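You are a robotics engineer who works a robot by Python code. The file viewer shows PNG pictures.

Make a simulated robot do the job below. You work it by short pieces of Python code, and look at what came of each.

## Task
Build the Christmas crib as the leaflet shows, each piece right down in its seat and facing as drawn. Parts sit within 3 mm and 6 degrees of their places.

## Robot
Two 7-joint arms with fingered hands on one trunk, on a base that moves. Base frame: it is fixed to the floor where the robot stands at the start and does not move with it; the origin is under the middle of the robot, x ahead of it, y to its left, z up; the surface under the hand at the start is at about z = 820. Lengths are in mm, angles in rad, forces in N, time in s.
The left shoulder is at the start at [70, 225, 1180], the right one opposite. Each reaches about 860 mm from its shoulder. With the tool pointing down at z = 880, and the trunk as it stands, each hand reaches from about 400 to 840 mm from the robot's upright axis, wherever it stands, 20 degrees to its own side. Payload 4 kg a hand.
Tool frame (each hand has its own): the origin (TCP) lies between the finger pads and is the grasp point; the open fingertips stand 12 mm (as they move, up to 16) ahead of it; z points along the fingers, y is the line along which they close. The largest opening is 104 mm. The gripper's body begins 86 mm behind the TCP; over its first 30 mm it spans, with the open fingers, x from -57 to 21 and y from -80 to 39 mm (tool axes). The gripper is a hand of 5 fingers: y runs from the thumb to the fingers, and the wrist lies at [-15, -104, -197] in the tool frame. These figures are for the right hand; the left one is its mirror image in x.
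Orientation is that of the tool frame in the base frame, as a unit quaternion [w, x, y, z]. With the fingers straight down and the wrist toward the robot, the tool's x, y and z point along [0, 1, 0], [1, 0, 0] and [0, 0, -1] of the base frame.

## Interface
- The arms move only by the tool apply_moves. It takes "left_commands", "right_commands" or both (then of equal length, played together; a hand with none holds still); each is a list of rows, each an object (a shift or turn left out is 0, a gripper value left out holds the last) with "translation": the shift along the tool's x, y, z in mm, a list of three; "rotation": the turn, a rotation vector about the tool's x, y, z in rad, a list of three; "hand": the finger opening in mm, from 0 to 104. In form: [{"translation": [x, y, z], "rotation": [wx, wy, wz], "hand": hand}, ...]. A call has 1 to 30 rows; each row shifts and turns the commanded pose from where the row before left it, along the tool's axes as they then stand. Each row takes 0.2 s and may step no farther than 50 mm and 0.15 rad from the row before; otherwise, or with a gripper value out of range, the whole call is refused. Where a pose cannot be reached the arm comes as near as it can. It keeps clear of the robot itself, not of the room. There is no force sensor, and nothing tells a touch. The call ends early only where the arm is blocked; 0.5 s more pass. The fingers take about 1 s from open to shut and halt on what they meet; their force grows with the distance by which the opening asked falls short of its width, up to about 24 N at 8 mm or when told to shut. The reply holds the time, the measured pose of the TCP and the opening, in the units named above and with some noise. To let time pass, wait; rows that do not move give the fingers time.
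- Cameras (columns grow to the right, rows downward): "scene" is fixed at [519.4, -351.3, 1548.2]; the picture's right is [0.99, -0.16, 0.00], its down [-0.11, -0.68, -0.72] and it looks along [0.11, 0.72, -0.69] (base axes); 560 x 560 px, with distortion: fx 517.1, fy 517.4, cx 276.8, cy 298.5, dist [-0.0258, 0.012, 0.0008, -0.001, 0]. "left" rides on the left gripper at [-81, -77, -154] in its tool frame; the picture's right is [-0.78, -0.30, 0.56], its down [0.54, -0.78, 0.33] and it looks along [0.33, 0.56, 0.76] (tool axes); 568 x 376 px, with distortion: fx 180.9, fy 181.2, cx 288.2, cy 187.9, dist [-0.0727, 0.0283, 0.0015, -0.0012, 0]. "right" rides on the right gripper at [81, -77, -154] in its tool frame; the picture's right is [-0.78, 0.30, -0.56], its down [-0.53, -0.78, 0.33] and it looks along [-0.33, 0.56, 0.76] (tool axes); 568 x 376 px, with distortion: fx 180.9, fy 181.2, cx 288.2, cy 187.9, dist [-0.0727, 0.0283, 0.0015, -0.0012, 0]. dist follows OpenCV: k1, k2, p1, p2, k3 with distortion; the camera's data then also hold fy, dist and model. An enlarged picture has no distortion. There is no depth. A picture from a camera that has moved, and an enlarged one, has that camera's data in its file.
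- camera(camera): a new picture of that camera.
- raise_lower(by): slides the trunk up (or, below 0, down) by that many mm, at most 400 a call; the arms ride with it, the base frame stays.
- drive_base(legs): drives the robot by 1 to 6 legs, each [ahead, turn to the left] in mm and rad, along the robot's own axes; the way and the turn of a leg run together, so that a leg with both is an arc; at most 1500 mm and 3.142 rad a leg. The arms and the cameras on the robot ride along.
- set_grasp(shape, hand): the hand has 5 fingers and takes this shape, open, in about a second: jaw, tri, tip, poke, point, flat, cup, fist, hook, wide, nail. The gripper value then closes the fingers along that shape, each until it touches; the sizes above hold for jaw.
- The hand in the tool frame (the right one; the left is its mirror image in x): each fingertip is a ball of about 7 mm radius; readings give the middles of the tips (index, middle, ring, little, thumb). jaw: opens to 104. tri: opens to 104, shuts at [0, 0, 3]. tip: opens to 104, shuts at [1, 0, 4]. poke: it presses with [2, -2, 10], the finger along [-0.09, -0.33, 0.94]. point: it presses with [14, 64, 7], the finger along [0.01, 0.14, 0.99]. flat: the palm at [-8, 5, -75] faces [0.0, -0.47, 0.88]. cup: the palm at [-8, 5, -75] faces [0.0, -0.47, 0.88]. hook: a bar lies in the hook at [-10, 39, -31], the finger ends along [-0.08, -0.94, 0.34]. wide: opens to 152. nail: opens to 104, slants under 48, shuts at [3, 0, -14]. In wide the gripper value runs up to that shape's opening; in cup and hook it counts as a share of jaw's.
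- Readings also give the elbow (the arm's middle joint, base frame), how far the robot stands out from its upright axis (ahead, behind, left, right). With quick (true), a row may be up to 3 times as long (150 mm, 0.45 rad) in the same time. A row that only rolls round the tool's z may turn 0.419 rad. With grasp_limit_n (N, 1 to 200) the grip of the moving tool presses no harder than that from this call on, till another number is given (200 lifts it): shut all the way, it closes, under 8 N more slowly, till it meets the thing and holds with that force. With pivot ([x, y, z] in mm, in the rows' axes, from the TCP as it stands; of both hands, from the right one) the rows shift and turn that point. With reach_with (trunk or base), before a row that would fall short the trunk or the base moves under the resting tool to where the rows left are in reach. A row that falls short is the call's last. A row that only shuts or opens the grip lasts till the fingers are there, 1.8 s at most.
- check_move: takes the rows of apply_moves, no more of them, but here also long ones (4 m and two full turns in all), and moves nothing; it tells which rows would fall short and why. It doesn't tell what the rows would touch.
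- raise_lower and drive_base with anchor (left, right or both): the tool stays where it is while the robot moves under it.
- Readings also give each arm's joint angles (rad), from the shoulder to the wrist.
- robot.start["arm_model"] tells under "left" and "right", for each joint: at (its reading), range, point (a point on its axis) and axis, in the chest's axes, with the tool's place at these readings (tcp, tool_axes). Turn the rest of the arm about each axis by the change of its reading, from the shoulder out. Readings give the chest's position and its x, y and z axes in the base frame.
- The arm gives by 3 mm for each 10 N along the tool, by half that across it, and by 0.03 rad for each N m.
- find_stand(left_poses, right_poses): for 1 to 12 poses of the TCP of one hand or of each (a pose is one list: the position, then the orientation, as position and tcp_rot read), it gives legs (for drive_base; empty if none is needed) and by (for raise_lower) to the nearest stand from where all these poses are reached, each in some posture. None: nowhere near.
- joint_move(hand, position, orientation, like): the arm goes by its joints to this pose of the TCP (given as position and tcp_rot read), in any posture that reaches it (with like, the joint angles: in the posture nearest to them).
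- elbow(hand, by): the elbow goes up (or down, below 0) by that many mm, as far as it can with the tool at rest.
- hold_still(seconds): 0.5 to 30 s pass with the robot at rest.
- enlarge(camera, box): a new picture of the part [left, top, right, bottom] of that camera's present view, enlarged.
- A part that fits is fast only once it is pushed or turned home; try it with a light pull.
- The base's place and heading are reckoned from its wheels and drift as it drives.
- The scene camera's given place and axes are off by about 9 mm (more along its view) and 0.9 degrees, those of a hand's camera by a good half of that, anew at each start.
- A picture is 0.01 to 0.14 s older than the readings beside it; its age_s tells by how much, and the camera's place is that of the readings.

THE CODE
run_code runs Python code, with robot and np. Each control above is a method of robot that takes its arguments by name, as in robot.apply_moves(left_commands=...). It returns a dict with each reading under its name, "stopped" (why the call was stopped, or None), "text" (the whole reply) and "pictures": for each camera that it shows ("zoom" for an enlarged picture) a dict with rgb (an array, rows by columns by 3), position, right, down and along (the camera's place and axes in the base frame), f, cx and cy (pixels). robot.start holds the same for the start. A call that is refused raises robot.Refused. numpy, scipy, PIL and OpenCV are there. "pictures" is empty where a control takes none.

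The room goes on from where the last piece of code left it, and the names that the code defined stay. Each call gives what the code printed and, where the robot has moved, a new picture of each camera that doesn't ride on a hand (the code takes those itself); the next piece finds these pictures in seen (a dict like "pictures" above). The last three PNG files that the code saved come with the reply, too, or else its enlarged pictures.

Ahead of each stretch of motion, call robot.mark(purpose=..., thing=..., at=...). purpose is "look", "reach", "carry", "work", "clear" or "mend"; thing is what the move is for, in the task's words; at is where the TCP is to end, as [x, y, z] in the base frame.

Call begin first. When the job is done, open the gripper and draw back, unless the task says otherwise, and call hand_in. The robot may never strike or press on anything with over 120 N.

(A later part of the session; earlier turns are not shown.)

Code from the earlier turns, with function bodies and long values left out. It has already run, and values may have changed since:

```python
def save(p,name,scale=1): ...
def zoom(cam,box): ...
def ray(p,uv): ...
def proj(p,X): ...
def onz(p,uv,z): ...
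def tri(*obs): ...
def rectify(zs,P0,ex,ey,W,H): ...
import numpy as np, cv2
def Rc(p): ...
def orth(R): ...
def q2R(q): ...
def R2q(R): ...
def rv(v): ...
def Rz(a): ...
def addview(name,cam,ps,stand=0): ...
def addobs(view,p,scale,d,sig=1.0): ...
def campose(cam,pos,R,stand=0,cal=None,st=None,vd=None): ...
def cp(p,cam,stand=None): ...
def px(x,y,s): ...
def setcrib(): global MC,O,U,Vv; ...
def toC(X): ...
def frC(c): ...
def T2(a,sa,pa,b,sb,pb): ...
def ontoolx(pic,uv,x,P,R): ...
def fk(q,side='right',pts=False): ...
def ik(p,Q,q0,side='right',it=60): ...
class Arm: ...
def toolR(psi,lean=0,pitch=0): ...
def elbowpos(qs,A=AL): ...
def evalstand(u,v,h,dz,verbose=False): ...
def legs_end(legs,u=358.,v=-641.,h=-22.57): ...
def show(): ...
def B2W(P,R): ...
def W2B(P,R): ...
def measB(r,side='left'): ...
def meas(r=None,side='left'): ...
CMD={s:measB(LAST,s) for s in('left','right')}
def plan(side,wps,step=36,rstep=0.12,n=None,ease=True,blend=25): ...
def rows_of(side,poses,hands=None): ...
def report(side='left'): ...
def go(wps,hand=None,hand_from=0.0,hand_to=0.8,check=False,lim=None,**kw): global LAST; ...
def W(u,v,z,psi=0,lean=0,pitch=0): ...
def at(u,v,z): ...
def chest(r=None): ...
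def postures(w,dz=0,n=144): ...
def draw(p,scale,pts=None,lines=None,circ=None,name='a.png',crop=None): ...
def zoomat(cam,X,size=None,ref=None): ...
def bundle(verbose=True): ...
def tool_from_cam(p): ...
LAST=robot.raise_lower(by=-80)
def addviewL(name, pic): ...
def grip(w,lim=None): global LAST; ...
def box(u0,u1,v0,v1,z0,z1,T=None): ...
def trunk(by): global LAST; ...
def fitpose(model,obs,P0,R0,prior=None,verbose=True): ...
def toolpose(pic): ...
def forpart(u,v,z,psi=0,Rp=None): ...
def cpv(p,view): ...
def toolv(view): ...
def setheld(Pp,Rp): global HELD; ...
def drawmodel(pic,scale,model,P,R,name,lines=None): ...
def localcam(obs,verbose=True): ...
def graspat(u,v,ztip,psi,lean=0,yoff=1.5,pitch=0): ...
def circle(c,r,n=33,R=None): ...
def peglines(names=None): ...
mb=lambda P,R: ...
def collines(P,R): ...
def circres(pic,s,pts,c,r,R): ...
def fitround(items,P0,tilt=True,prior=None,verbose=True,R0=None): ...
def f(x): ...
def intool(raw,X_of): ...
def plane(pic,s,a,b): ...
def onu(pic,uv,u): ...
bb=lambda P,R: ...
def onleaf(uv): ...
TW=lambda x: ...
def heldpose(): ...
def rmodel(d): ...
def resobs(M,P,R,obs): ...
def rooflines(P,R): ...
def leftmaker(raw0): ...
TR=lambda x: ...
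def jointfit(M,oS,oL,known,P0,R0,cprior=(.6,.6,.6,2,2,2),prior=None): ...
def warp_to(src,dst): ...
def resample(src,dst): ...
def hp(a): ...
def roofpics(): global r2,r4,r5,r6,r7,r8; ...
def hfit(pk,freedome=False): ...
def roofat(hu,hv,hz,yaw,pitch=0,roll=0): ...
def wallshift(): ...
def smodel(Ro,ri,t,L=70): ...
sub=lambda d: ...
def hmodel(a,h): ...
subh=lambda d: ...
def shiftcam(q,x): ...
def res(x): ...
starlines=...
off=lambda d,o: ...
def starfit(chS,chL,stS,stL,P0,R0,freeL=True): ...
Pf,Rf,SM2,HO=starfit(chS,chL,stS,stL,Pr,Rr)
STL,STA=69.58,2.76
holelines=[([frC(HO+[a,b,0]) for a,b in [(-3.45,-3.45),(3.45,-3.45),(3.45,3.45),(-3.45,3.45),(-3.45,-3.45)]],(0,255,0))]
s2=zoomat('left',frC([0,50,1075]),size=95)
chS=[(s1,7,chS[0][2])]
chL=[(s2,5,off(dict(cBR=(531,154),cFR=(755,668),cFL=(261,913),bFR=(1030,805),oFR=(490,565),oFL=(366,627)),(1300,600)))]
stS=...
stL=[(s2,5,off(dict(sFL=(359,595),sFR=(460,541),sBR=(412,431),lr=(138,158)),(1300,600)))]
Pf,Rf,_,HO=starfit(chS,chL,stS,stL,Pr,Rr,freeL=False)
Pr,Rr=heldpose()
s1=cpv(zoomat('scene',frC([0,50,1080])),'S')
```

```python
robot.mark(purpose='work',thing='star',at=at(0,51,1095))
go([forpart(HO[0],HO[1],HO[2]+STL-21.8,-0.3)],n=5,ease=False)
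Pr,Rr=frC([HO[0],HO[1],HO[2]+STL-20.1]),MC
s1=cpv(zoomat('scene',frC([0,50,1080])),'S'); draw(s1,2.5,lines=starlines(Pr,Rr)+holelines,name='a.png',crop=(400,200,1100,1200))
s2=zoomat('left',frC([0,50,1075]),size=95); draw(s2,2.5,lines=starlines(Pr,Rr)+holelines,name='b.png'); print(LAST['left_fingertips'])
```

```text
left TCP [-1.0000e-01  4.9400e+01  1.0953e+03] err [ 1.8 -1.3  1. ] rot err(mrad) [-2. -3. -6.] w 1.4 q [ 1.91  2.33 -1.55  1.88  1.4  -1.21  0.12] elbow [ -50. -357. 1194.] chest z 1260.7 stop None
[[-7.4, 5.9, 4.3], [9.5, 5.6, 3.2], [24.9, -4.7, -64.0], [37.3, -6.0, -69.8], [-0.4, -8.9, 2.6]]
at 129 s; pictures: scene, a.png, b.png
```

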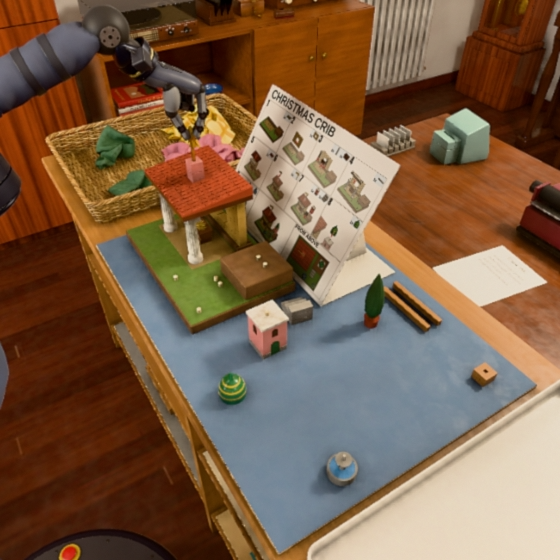

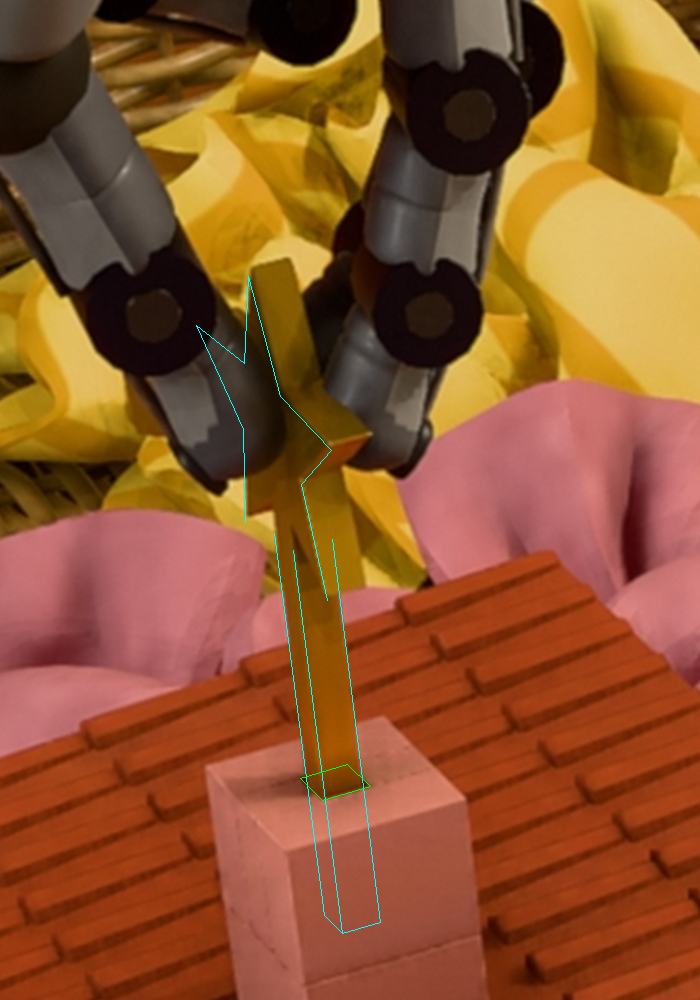

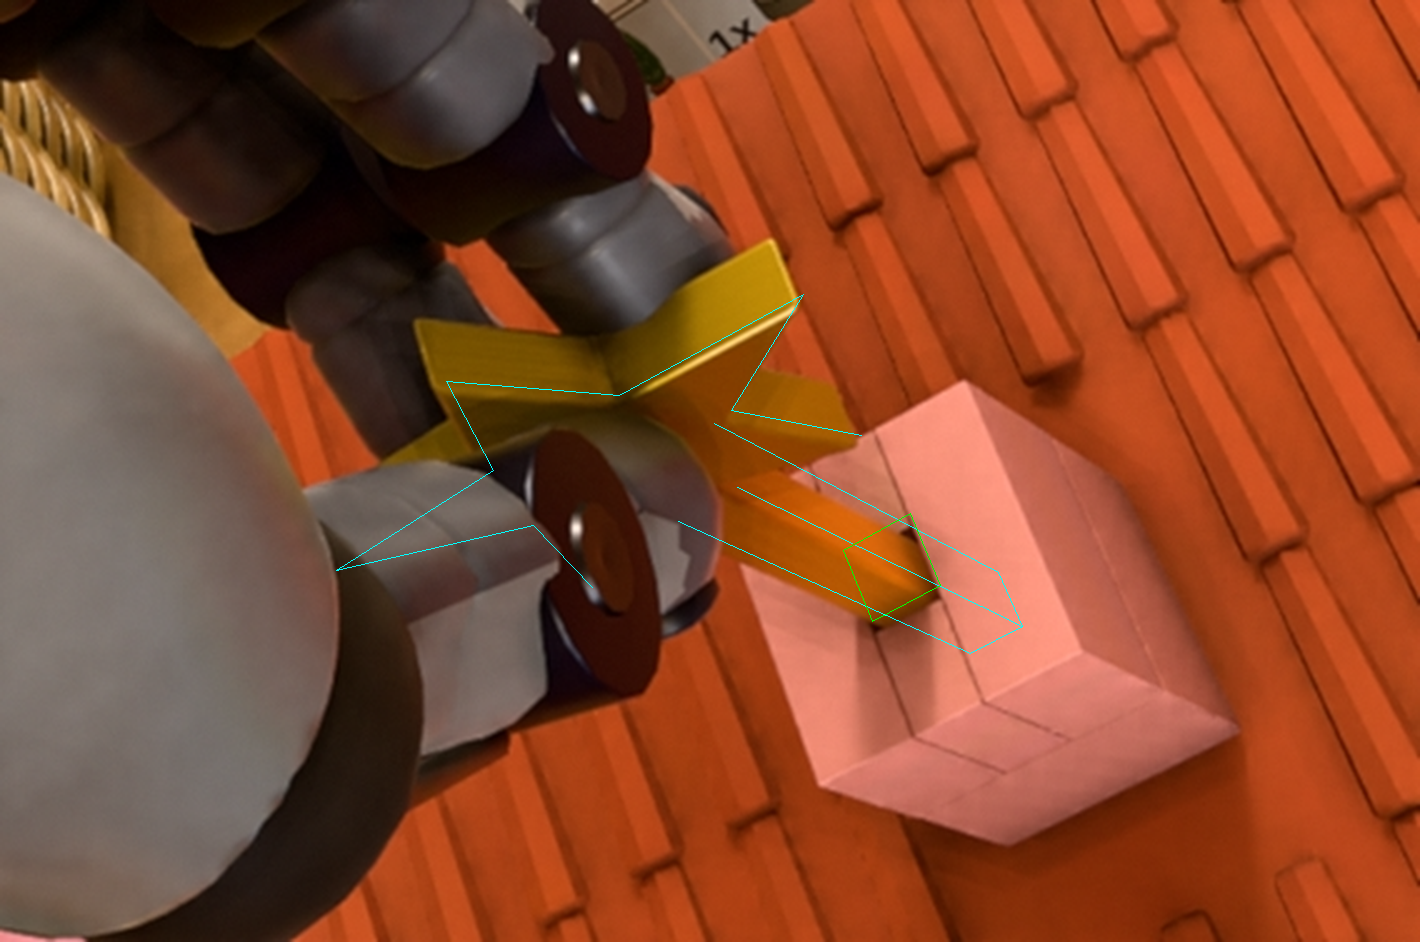

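```python
starA=s1
zst=cpv(zoomat('scene',frC([295,80,860])),'S'); 
def stairmodel(w=21.8,l=53.8,h=35.6):
    M={}
    for i in range(3):
        y0=-l/2+i*l/3; y1=y0+l/3; z=(i+1)*h/3
        for s_,x_ in (('L',-w),('R',w)): M[f'f{i+1}{s_}']=(x_,y0,z); M[f'b{i+1}{s_}']=(x_,y1,z)
    for s_,x_ in (('L',-w),('R',w)): M['f0'+s_]=(x_,-l/2,0); M['b0'+s_]=(x_,l/2,0)
    return M
TM=stairmodel()
def stairlines(P,R):
    T=lambda k:P+R@np.array(TM[k],float); out=[]
    for s_ in 'LR': out.append([T(k+s_) for k in ['f0','f1','b1','f2','b2','f3','b3','b0','f0']])
    return out+[[T(k+'L'),T(k+'R')] for k in ['f0','f1','f2','f3','b3','b0']]
Rsa=MC@Rz(np.radians(-100.7)); Psa=frC([313.5,101.9,831.8])-Rsa@[0,26.9,0]
draw(zst,2.5,lines=stairlines(Psa,Rsa),name='a.png')
for nm,w in (('pick',graspat(293.6,105.7,848.3,-10.7)),('place',graspat(154.5,5,873,90)),('placeH',graspat(200,-15,900,90))):
    qs,D,E=postures(w); print(nm,round(D),None if qs is None else len(qs))
wps=[W(0,51,1112),W(130,60,1100),W(280,95,990,-10.7),graspat(293.6,105.7,900,-10.7)]
print(go(wps,check=True,step=42)[:300])
def chk(wps,step=60,rstep=.2):
    poses=plan('left',wps,step=step,rstep=rstep,ease=False,blend=1); print(len(poses),robot.check_move(left_commands=rows_of('left',poses))['text'][:600])
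chk(wps+[graspat(293.6,105.7,848.3,-10.7),graspat(285,95,950,-10.7),graspat(215,-15,935,90),graspat(154.5,5,873,90)])
```

```text
pick 402 576
place 374 576
placeH 344 576
every row is in reach
left fingertips at the last pose, as now bent (base frame): [[669.0, 340.0, 899.0], [665.0, 358.0, 899.0], [651.0, 370.0, 968.0], [647.0, 382.0, 973.0], [652.0, 345.0, 900.0]]
20 every row is in reach
left fingertips at the last pose, as now bent (base frame): [[517.0, 445.0, 872.0], [500.0, 438.0, 872.0], [491.0, 422.0, 941.0], [480.0, 417.0, 946.0], [516.0, 428.0, 873.0]]
at 129 s; pictures: scene, a.png
```

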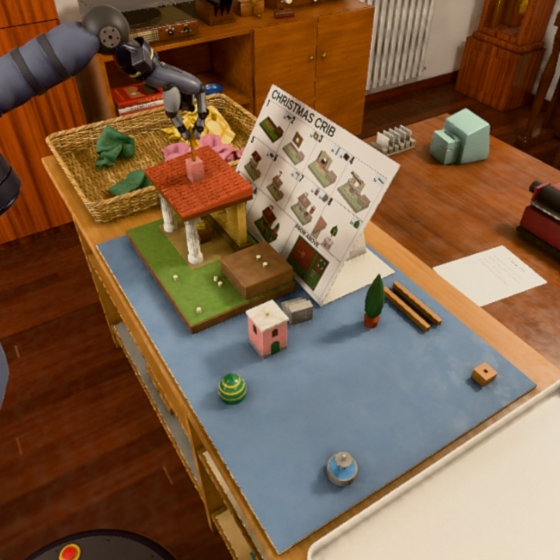

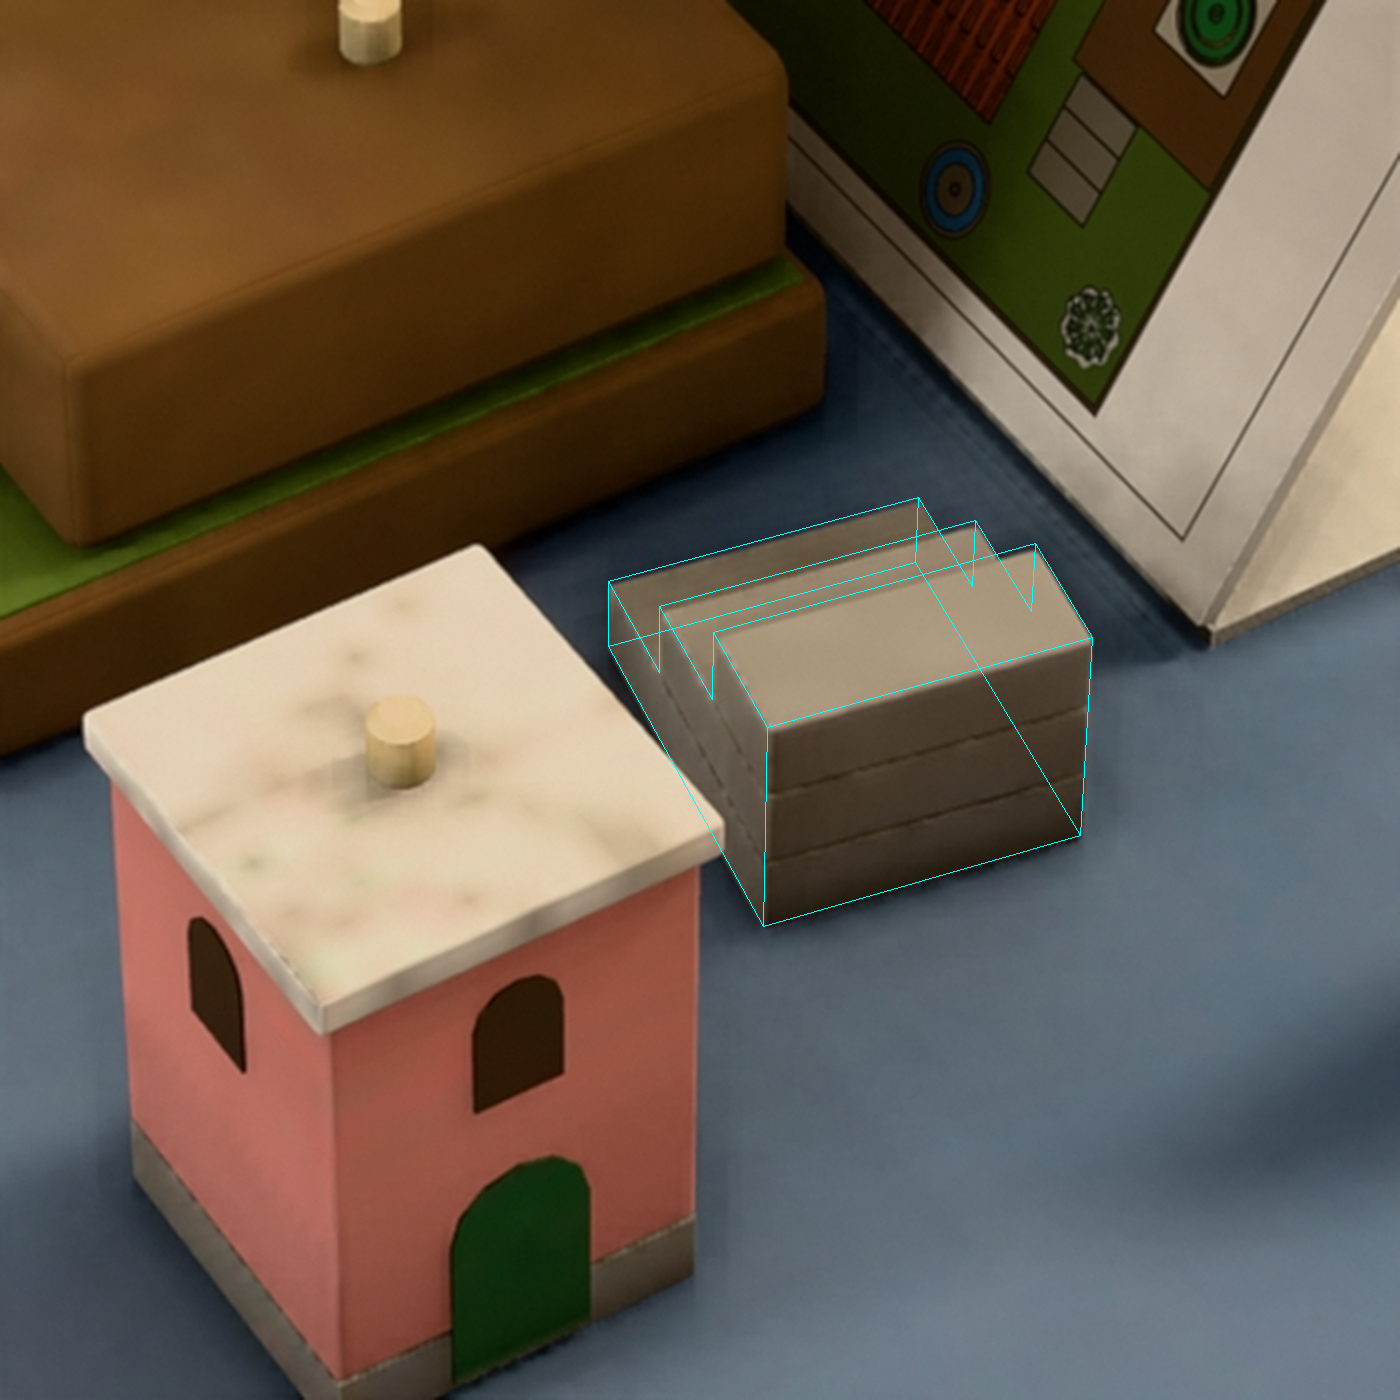

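```python
Pc,Rc0=B2W(*CMD['left']); c0=toC(Pc)
robot.mark(purpose='clear',thing='star',at=at(c0[0],c0[1],c0[2]+30))
grip(26)
gs=toC(Psa+Rsa@[0,5.2,0]); print(gs)
wps=[(Pc+[0,0,32],Rc0),W(120,60,1120,-3),W(275,95,1000,-10.7),graspat(gs[0]-1,gs[1]+0.7,890,-10.7,yoff=1.0)]
t=go(wps,check=True,step=40); print(t[:60])
if t.startswith('every'):
    robot.mark(purpose='reach',thing='stairs',at=at(gs[0],gs[1],852))
    go(wps,step=40,hand=55,hand_from=0.35,hand_to=0.8)
    s1=cpv(zoomat('scene',frC([0,50,1080])),'S'); draw(s1,2.5,lines=starlines(frC([HO[0],HO[1],HO[2]+STL-20.1]),MC)+holelines,name='a.png',crop=(400,200,1100,1200))
    t1=cpv(zoomat('scene',frC([295,80,880])),'S'); draw(t1,2.5,lines=stairlines(Psa,Rsa),name='b.png')
    t2=zoomat('left',frC([295,85,860]),size=150); draw(t2,2.5,lines=stairlines(Psa,Rsa),name='c.png')
```

```text
left TCP [   0.    50.4 1093.8] err [ 1.9 -0.4 -0.5] rot err(mrad) [-5. -5. -6.] w 24.4 q [ 1.91  2.33 -1.56  1.88  1.4  -1.21  0.12] elbow [ -50. -357. 1194.] chest z 1260.6 stop None
[[-7.7, 20.2, 4.0], [8.5, 20.3, 3.9], [25.0, -7.3, -55.9], [36.3, -8.3, -62.5], [0.2, -21.4, 3.2]]
[292.17730232 105.92896555 831.8       ]
every row is in reach
left fingertips at the last pose, as n
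left TCP [291.8 106.2 891.5] err [ 0.4 -1.4 -2.2] rot err(mrad) [-2. -1. -2.] w 53.5 q [ 1.54  1.51 -2.14  1.99  0.53 -0.79  1.46] elbow [  24. -118. 1253.] chest z 1264.2 stop None
at 134 s; pictures: scene, a.png, b.png, c.png
```

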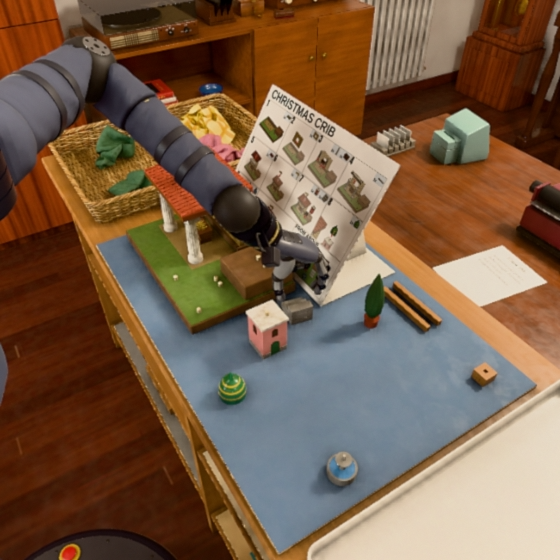

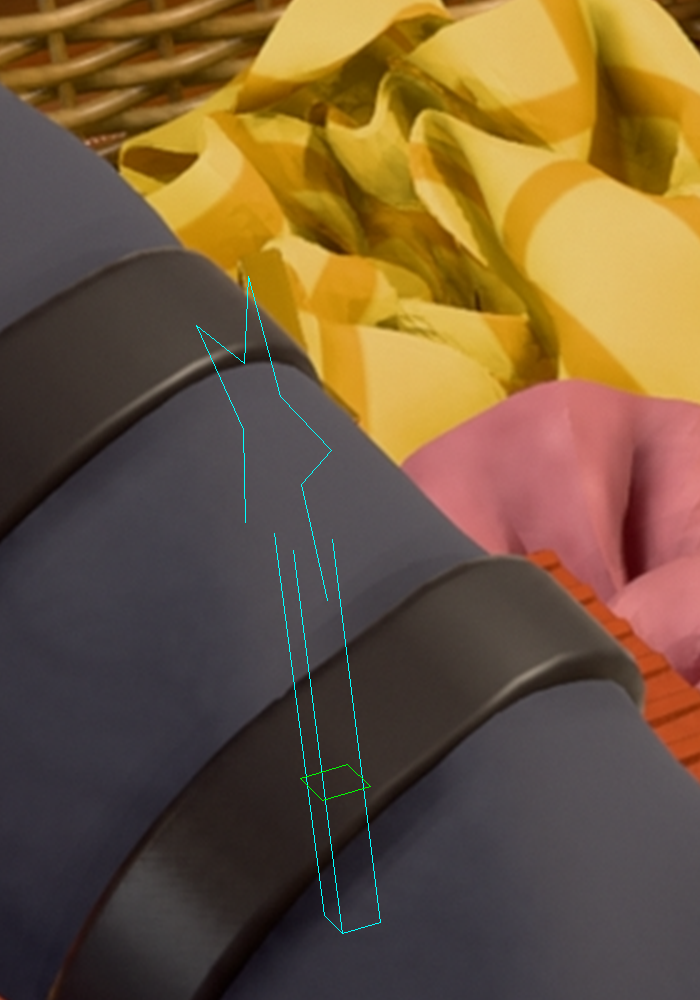

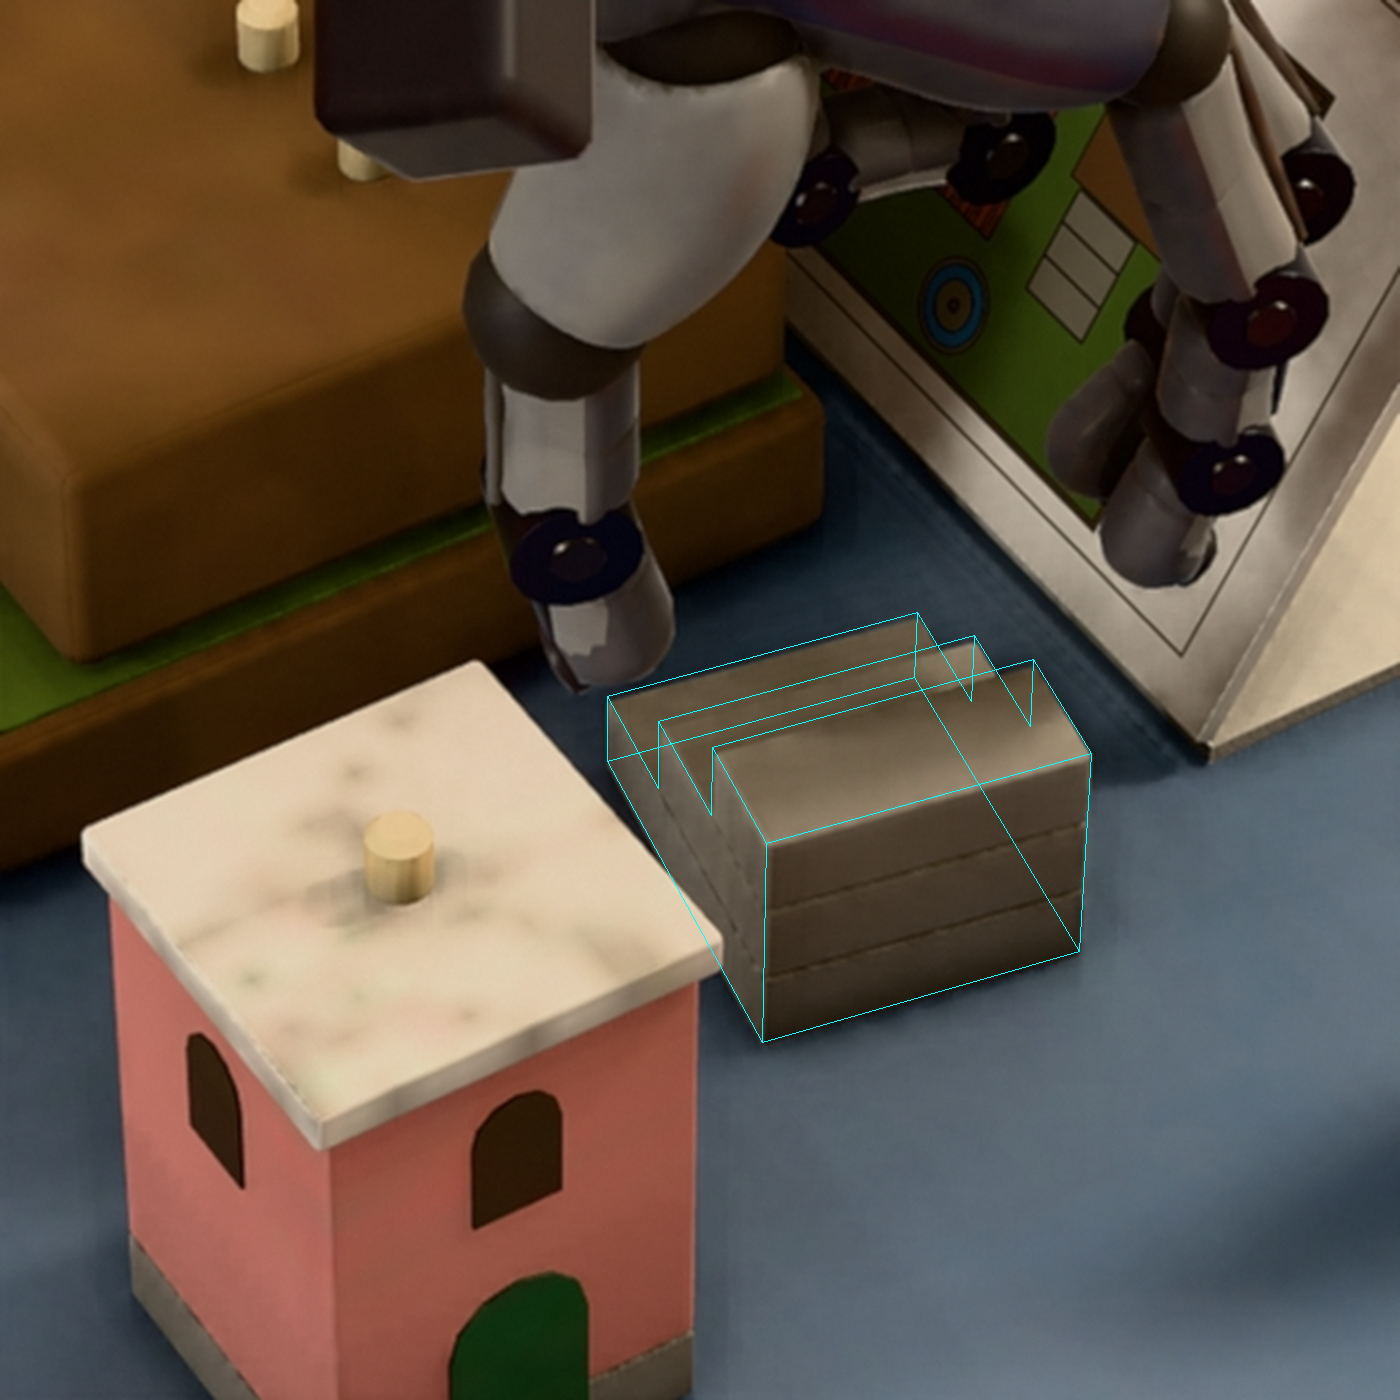

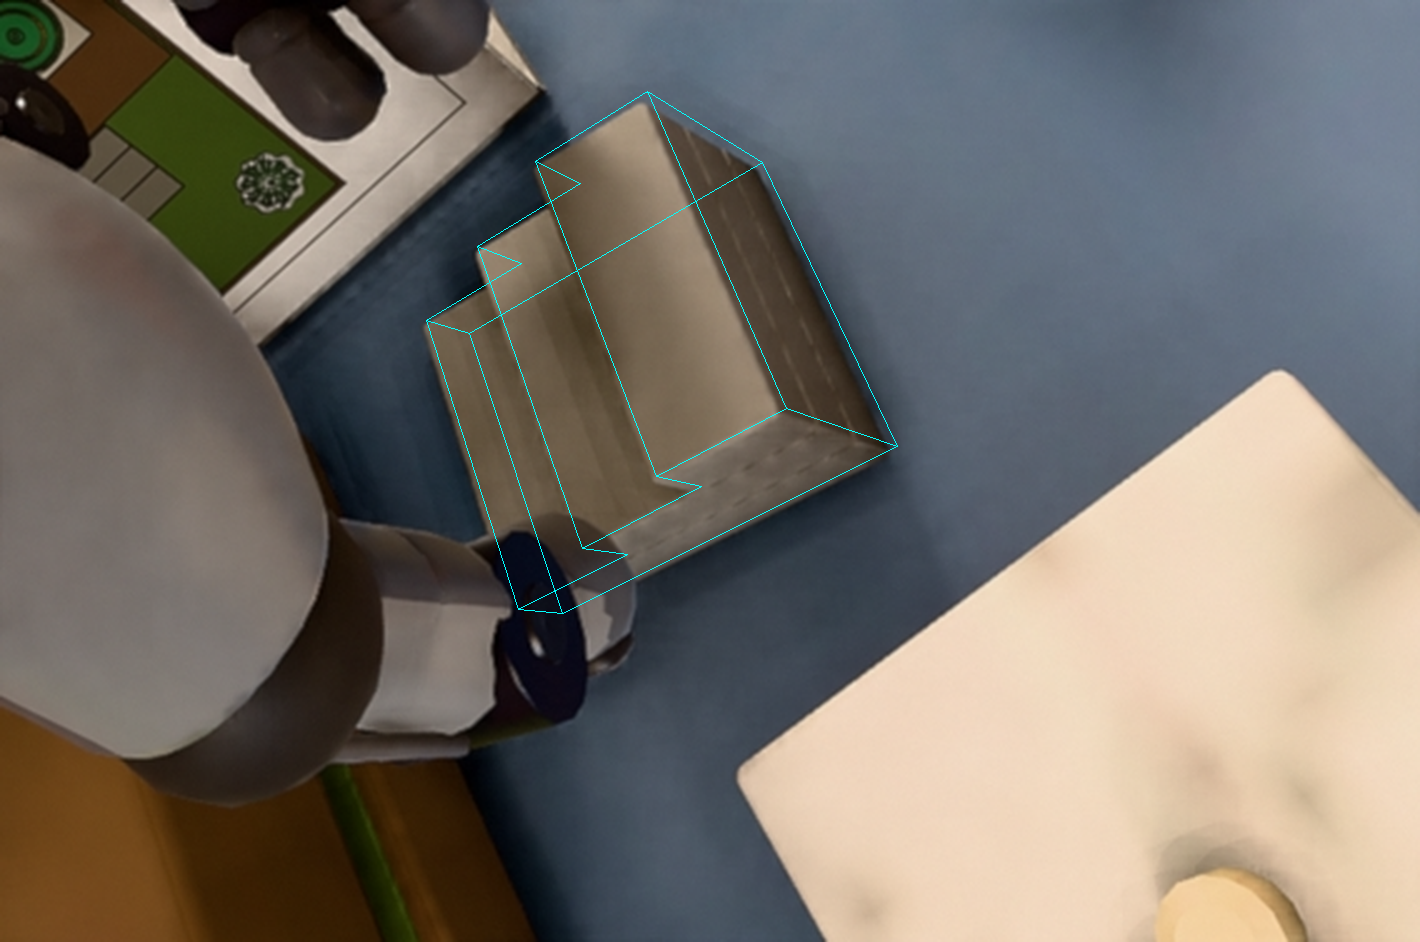

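```python
go([graspat(gs[0]-0.5,gs[1]+1.0,849.8,-10.7,yoff=1.0)],step=13)
grip(0,16)
t1=cpv(zoomat('scene',frC([295,80,880])),'S'); draw(t1,2.5,lines=stairlines(Psa,Rsa),name='a.png')
t2=zoomat('left',frC([295,95,855]),size=130); draw(t2,2.5,lines=stairlines(Psa,Rsa),name='b.png')
```

```text
left TCP [294.3 107.1 850.8] err [ 2.5 -0.8 -2.7] rot err(mrad) [-2. -1. -2.] w 53.5 q [ 1.44  1.43 -2.16  1.91  0.4  -0.73  1.62] elbow [  42. -103. 1245.] chest z 1264.2 stop None
left TCP [294.2 107.4 851. ] err [ 2.4 -0.6 -2.5] rot err(mrad) [-2. -1. -2.] w 38.4 q [ 1.44  1.43 -2.16  1.91  0.4  -0.73  1.62] elbow [  42. -103. 1245.] chest z 1264.1 stop None
[[-8.5, 25.8, 4.0], [8.3, 25.8, 4.1], [24.8, -6.9, -57.6], [35.9, -8.2, -63.5], [-0.5, -28.3, 2.6]]
at 136 s; pictures: scene, a.png, b.png
```

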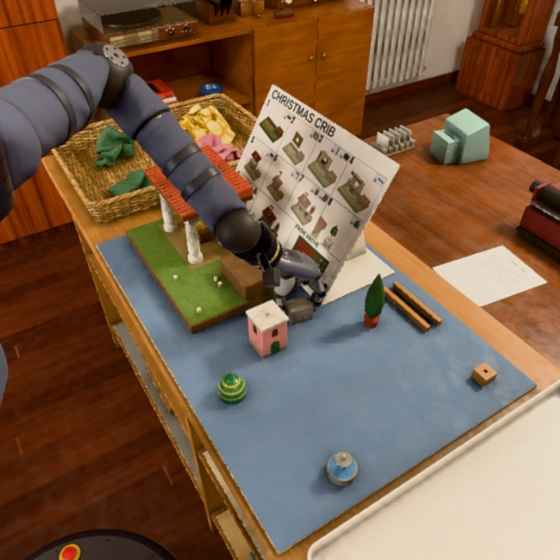

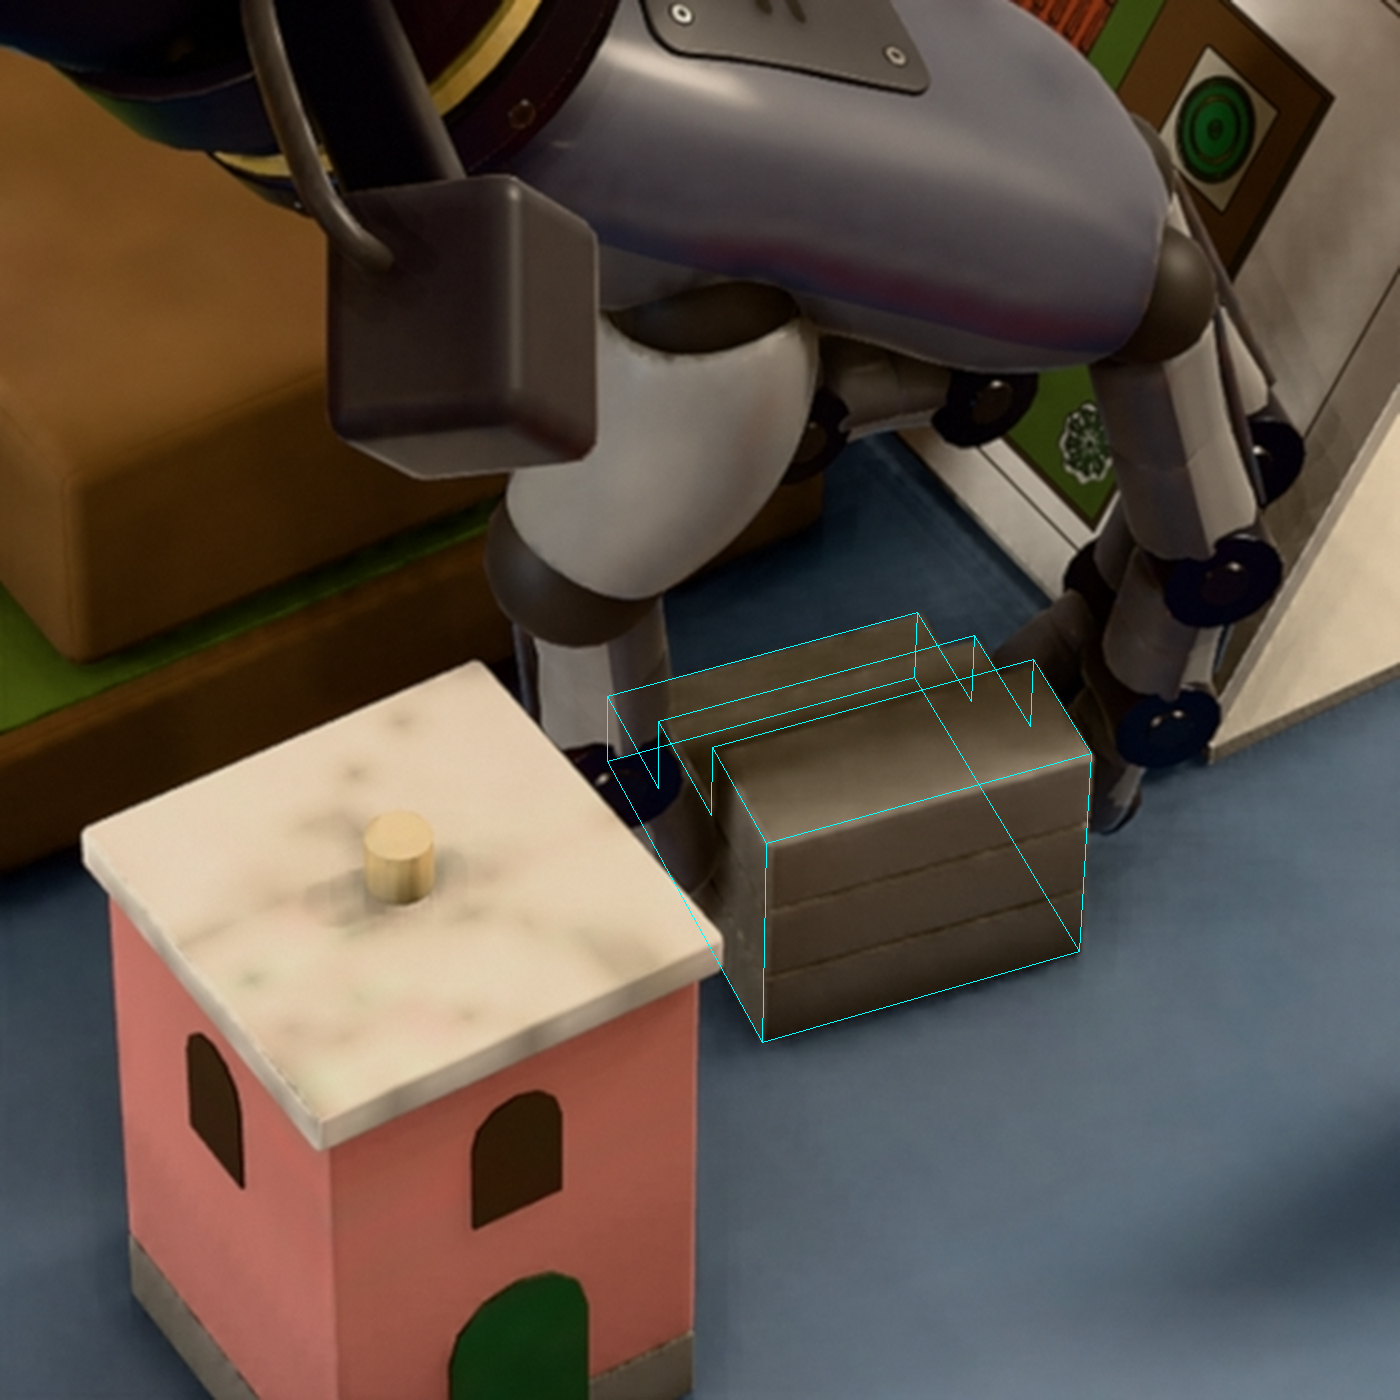

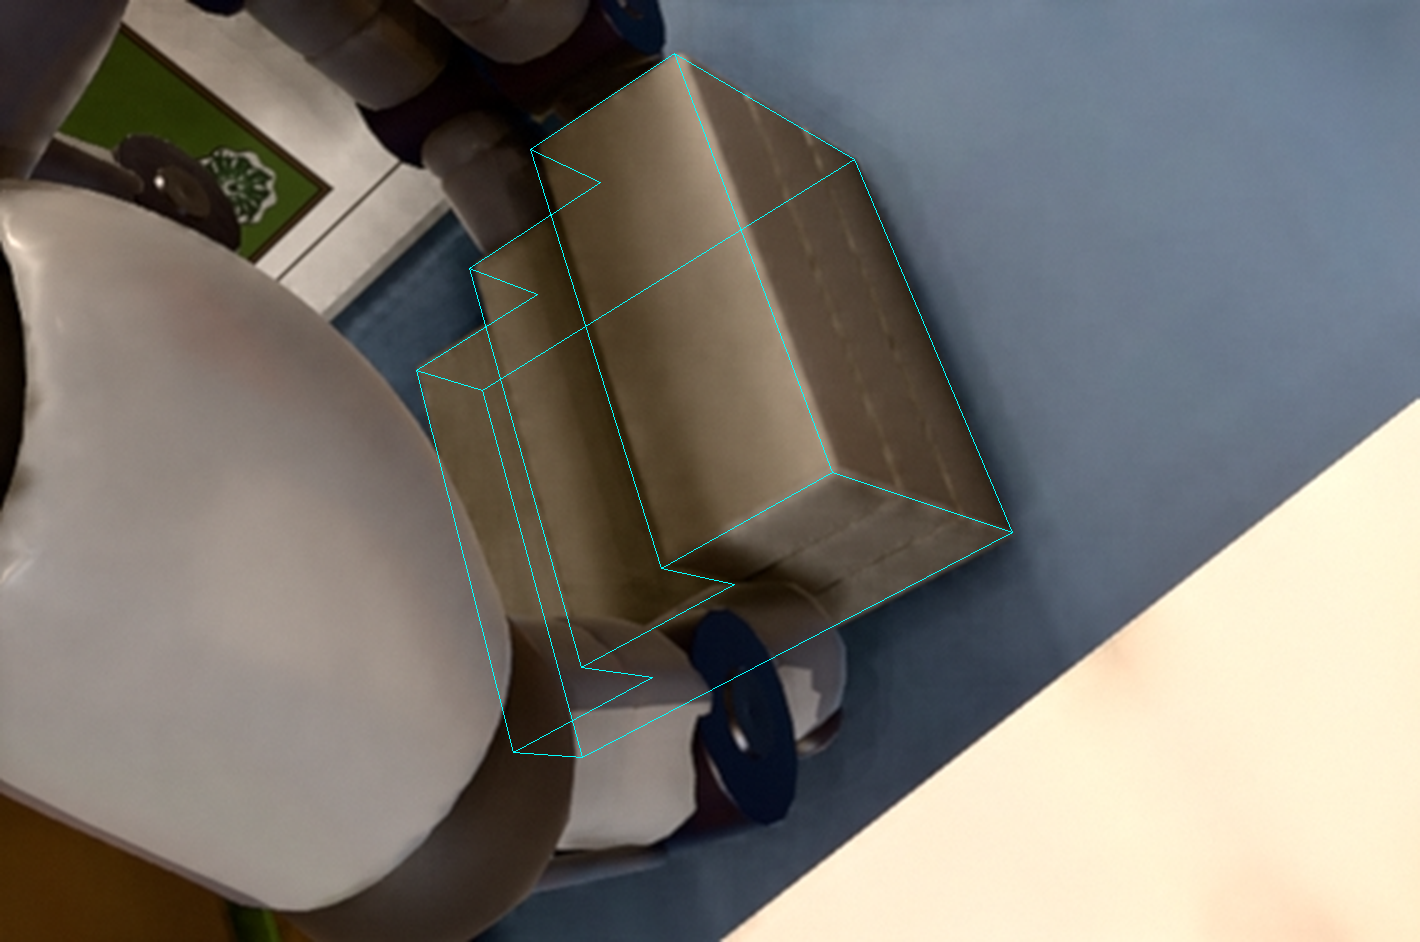

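```python
setheld(Psa+MC@[0.8,0.3,0],Rsa); c=toC(Psa)
wps=[forpart(c[0],c[1],895,-100.7),forpart(268,80,928,-85),forpart(212,-14,922,-5),forpart(192,-13,886,0),forpart(154.7,-7.5,874,0)]
t=go(wps,check=True,step=32,blend=18); print(t[:60])
if t.startswith('every'):
    robot.mark(purpose='carry',thing='stairs',at=at(155,5,877))
    go(wps,step=32,blend=18)
    Pr,Rr=heldpose(); pg=peglines(['pFou','pTree','pStL','pStR','pToL','pToR'])
    t1=cpv(zoomat('scene',frC([155,0,890])),'S'); draw(t1,2.5,lines=stairlines(Pr,Rr)+pg,name='a.png')
    t2=zoomat('left',frC([160,20,885]),size=160); draw(t2,2.5,lines=stairlines(Pr,Rr)+pg,name='b.png')
    t3=cp(robot.camera(camera='left')['pictures']['left'],'left'); draw(t3,2.5,lines=pg,name='c.png')
```

```text
every row is in reach
left fingertips at the last pose, as n
left TCP [154.7  -5.3 894.4] err [ 1.4 -1.6 -1.3] rot err(mrad) [ 0.  0. -2.] w 37.2 q [ 1.35  1.56 -1.96  2.09  1.02 -1.67  2.84] elbow [  11. -132. 1254.] chest z 1264.2 stop None
at 141 s; pictures: scene, a.png, b.png, c.png
```

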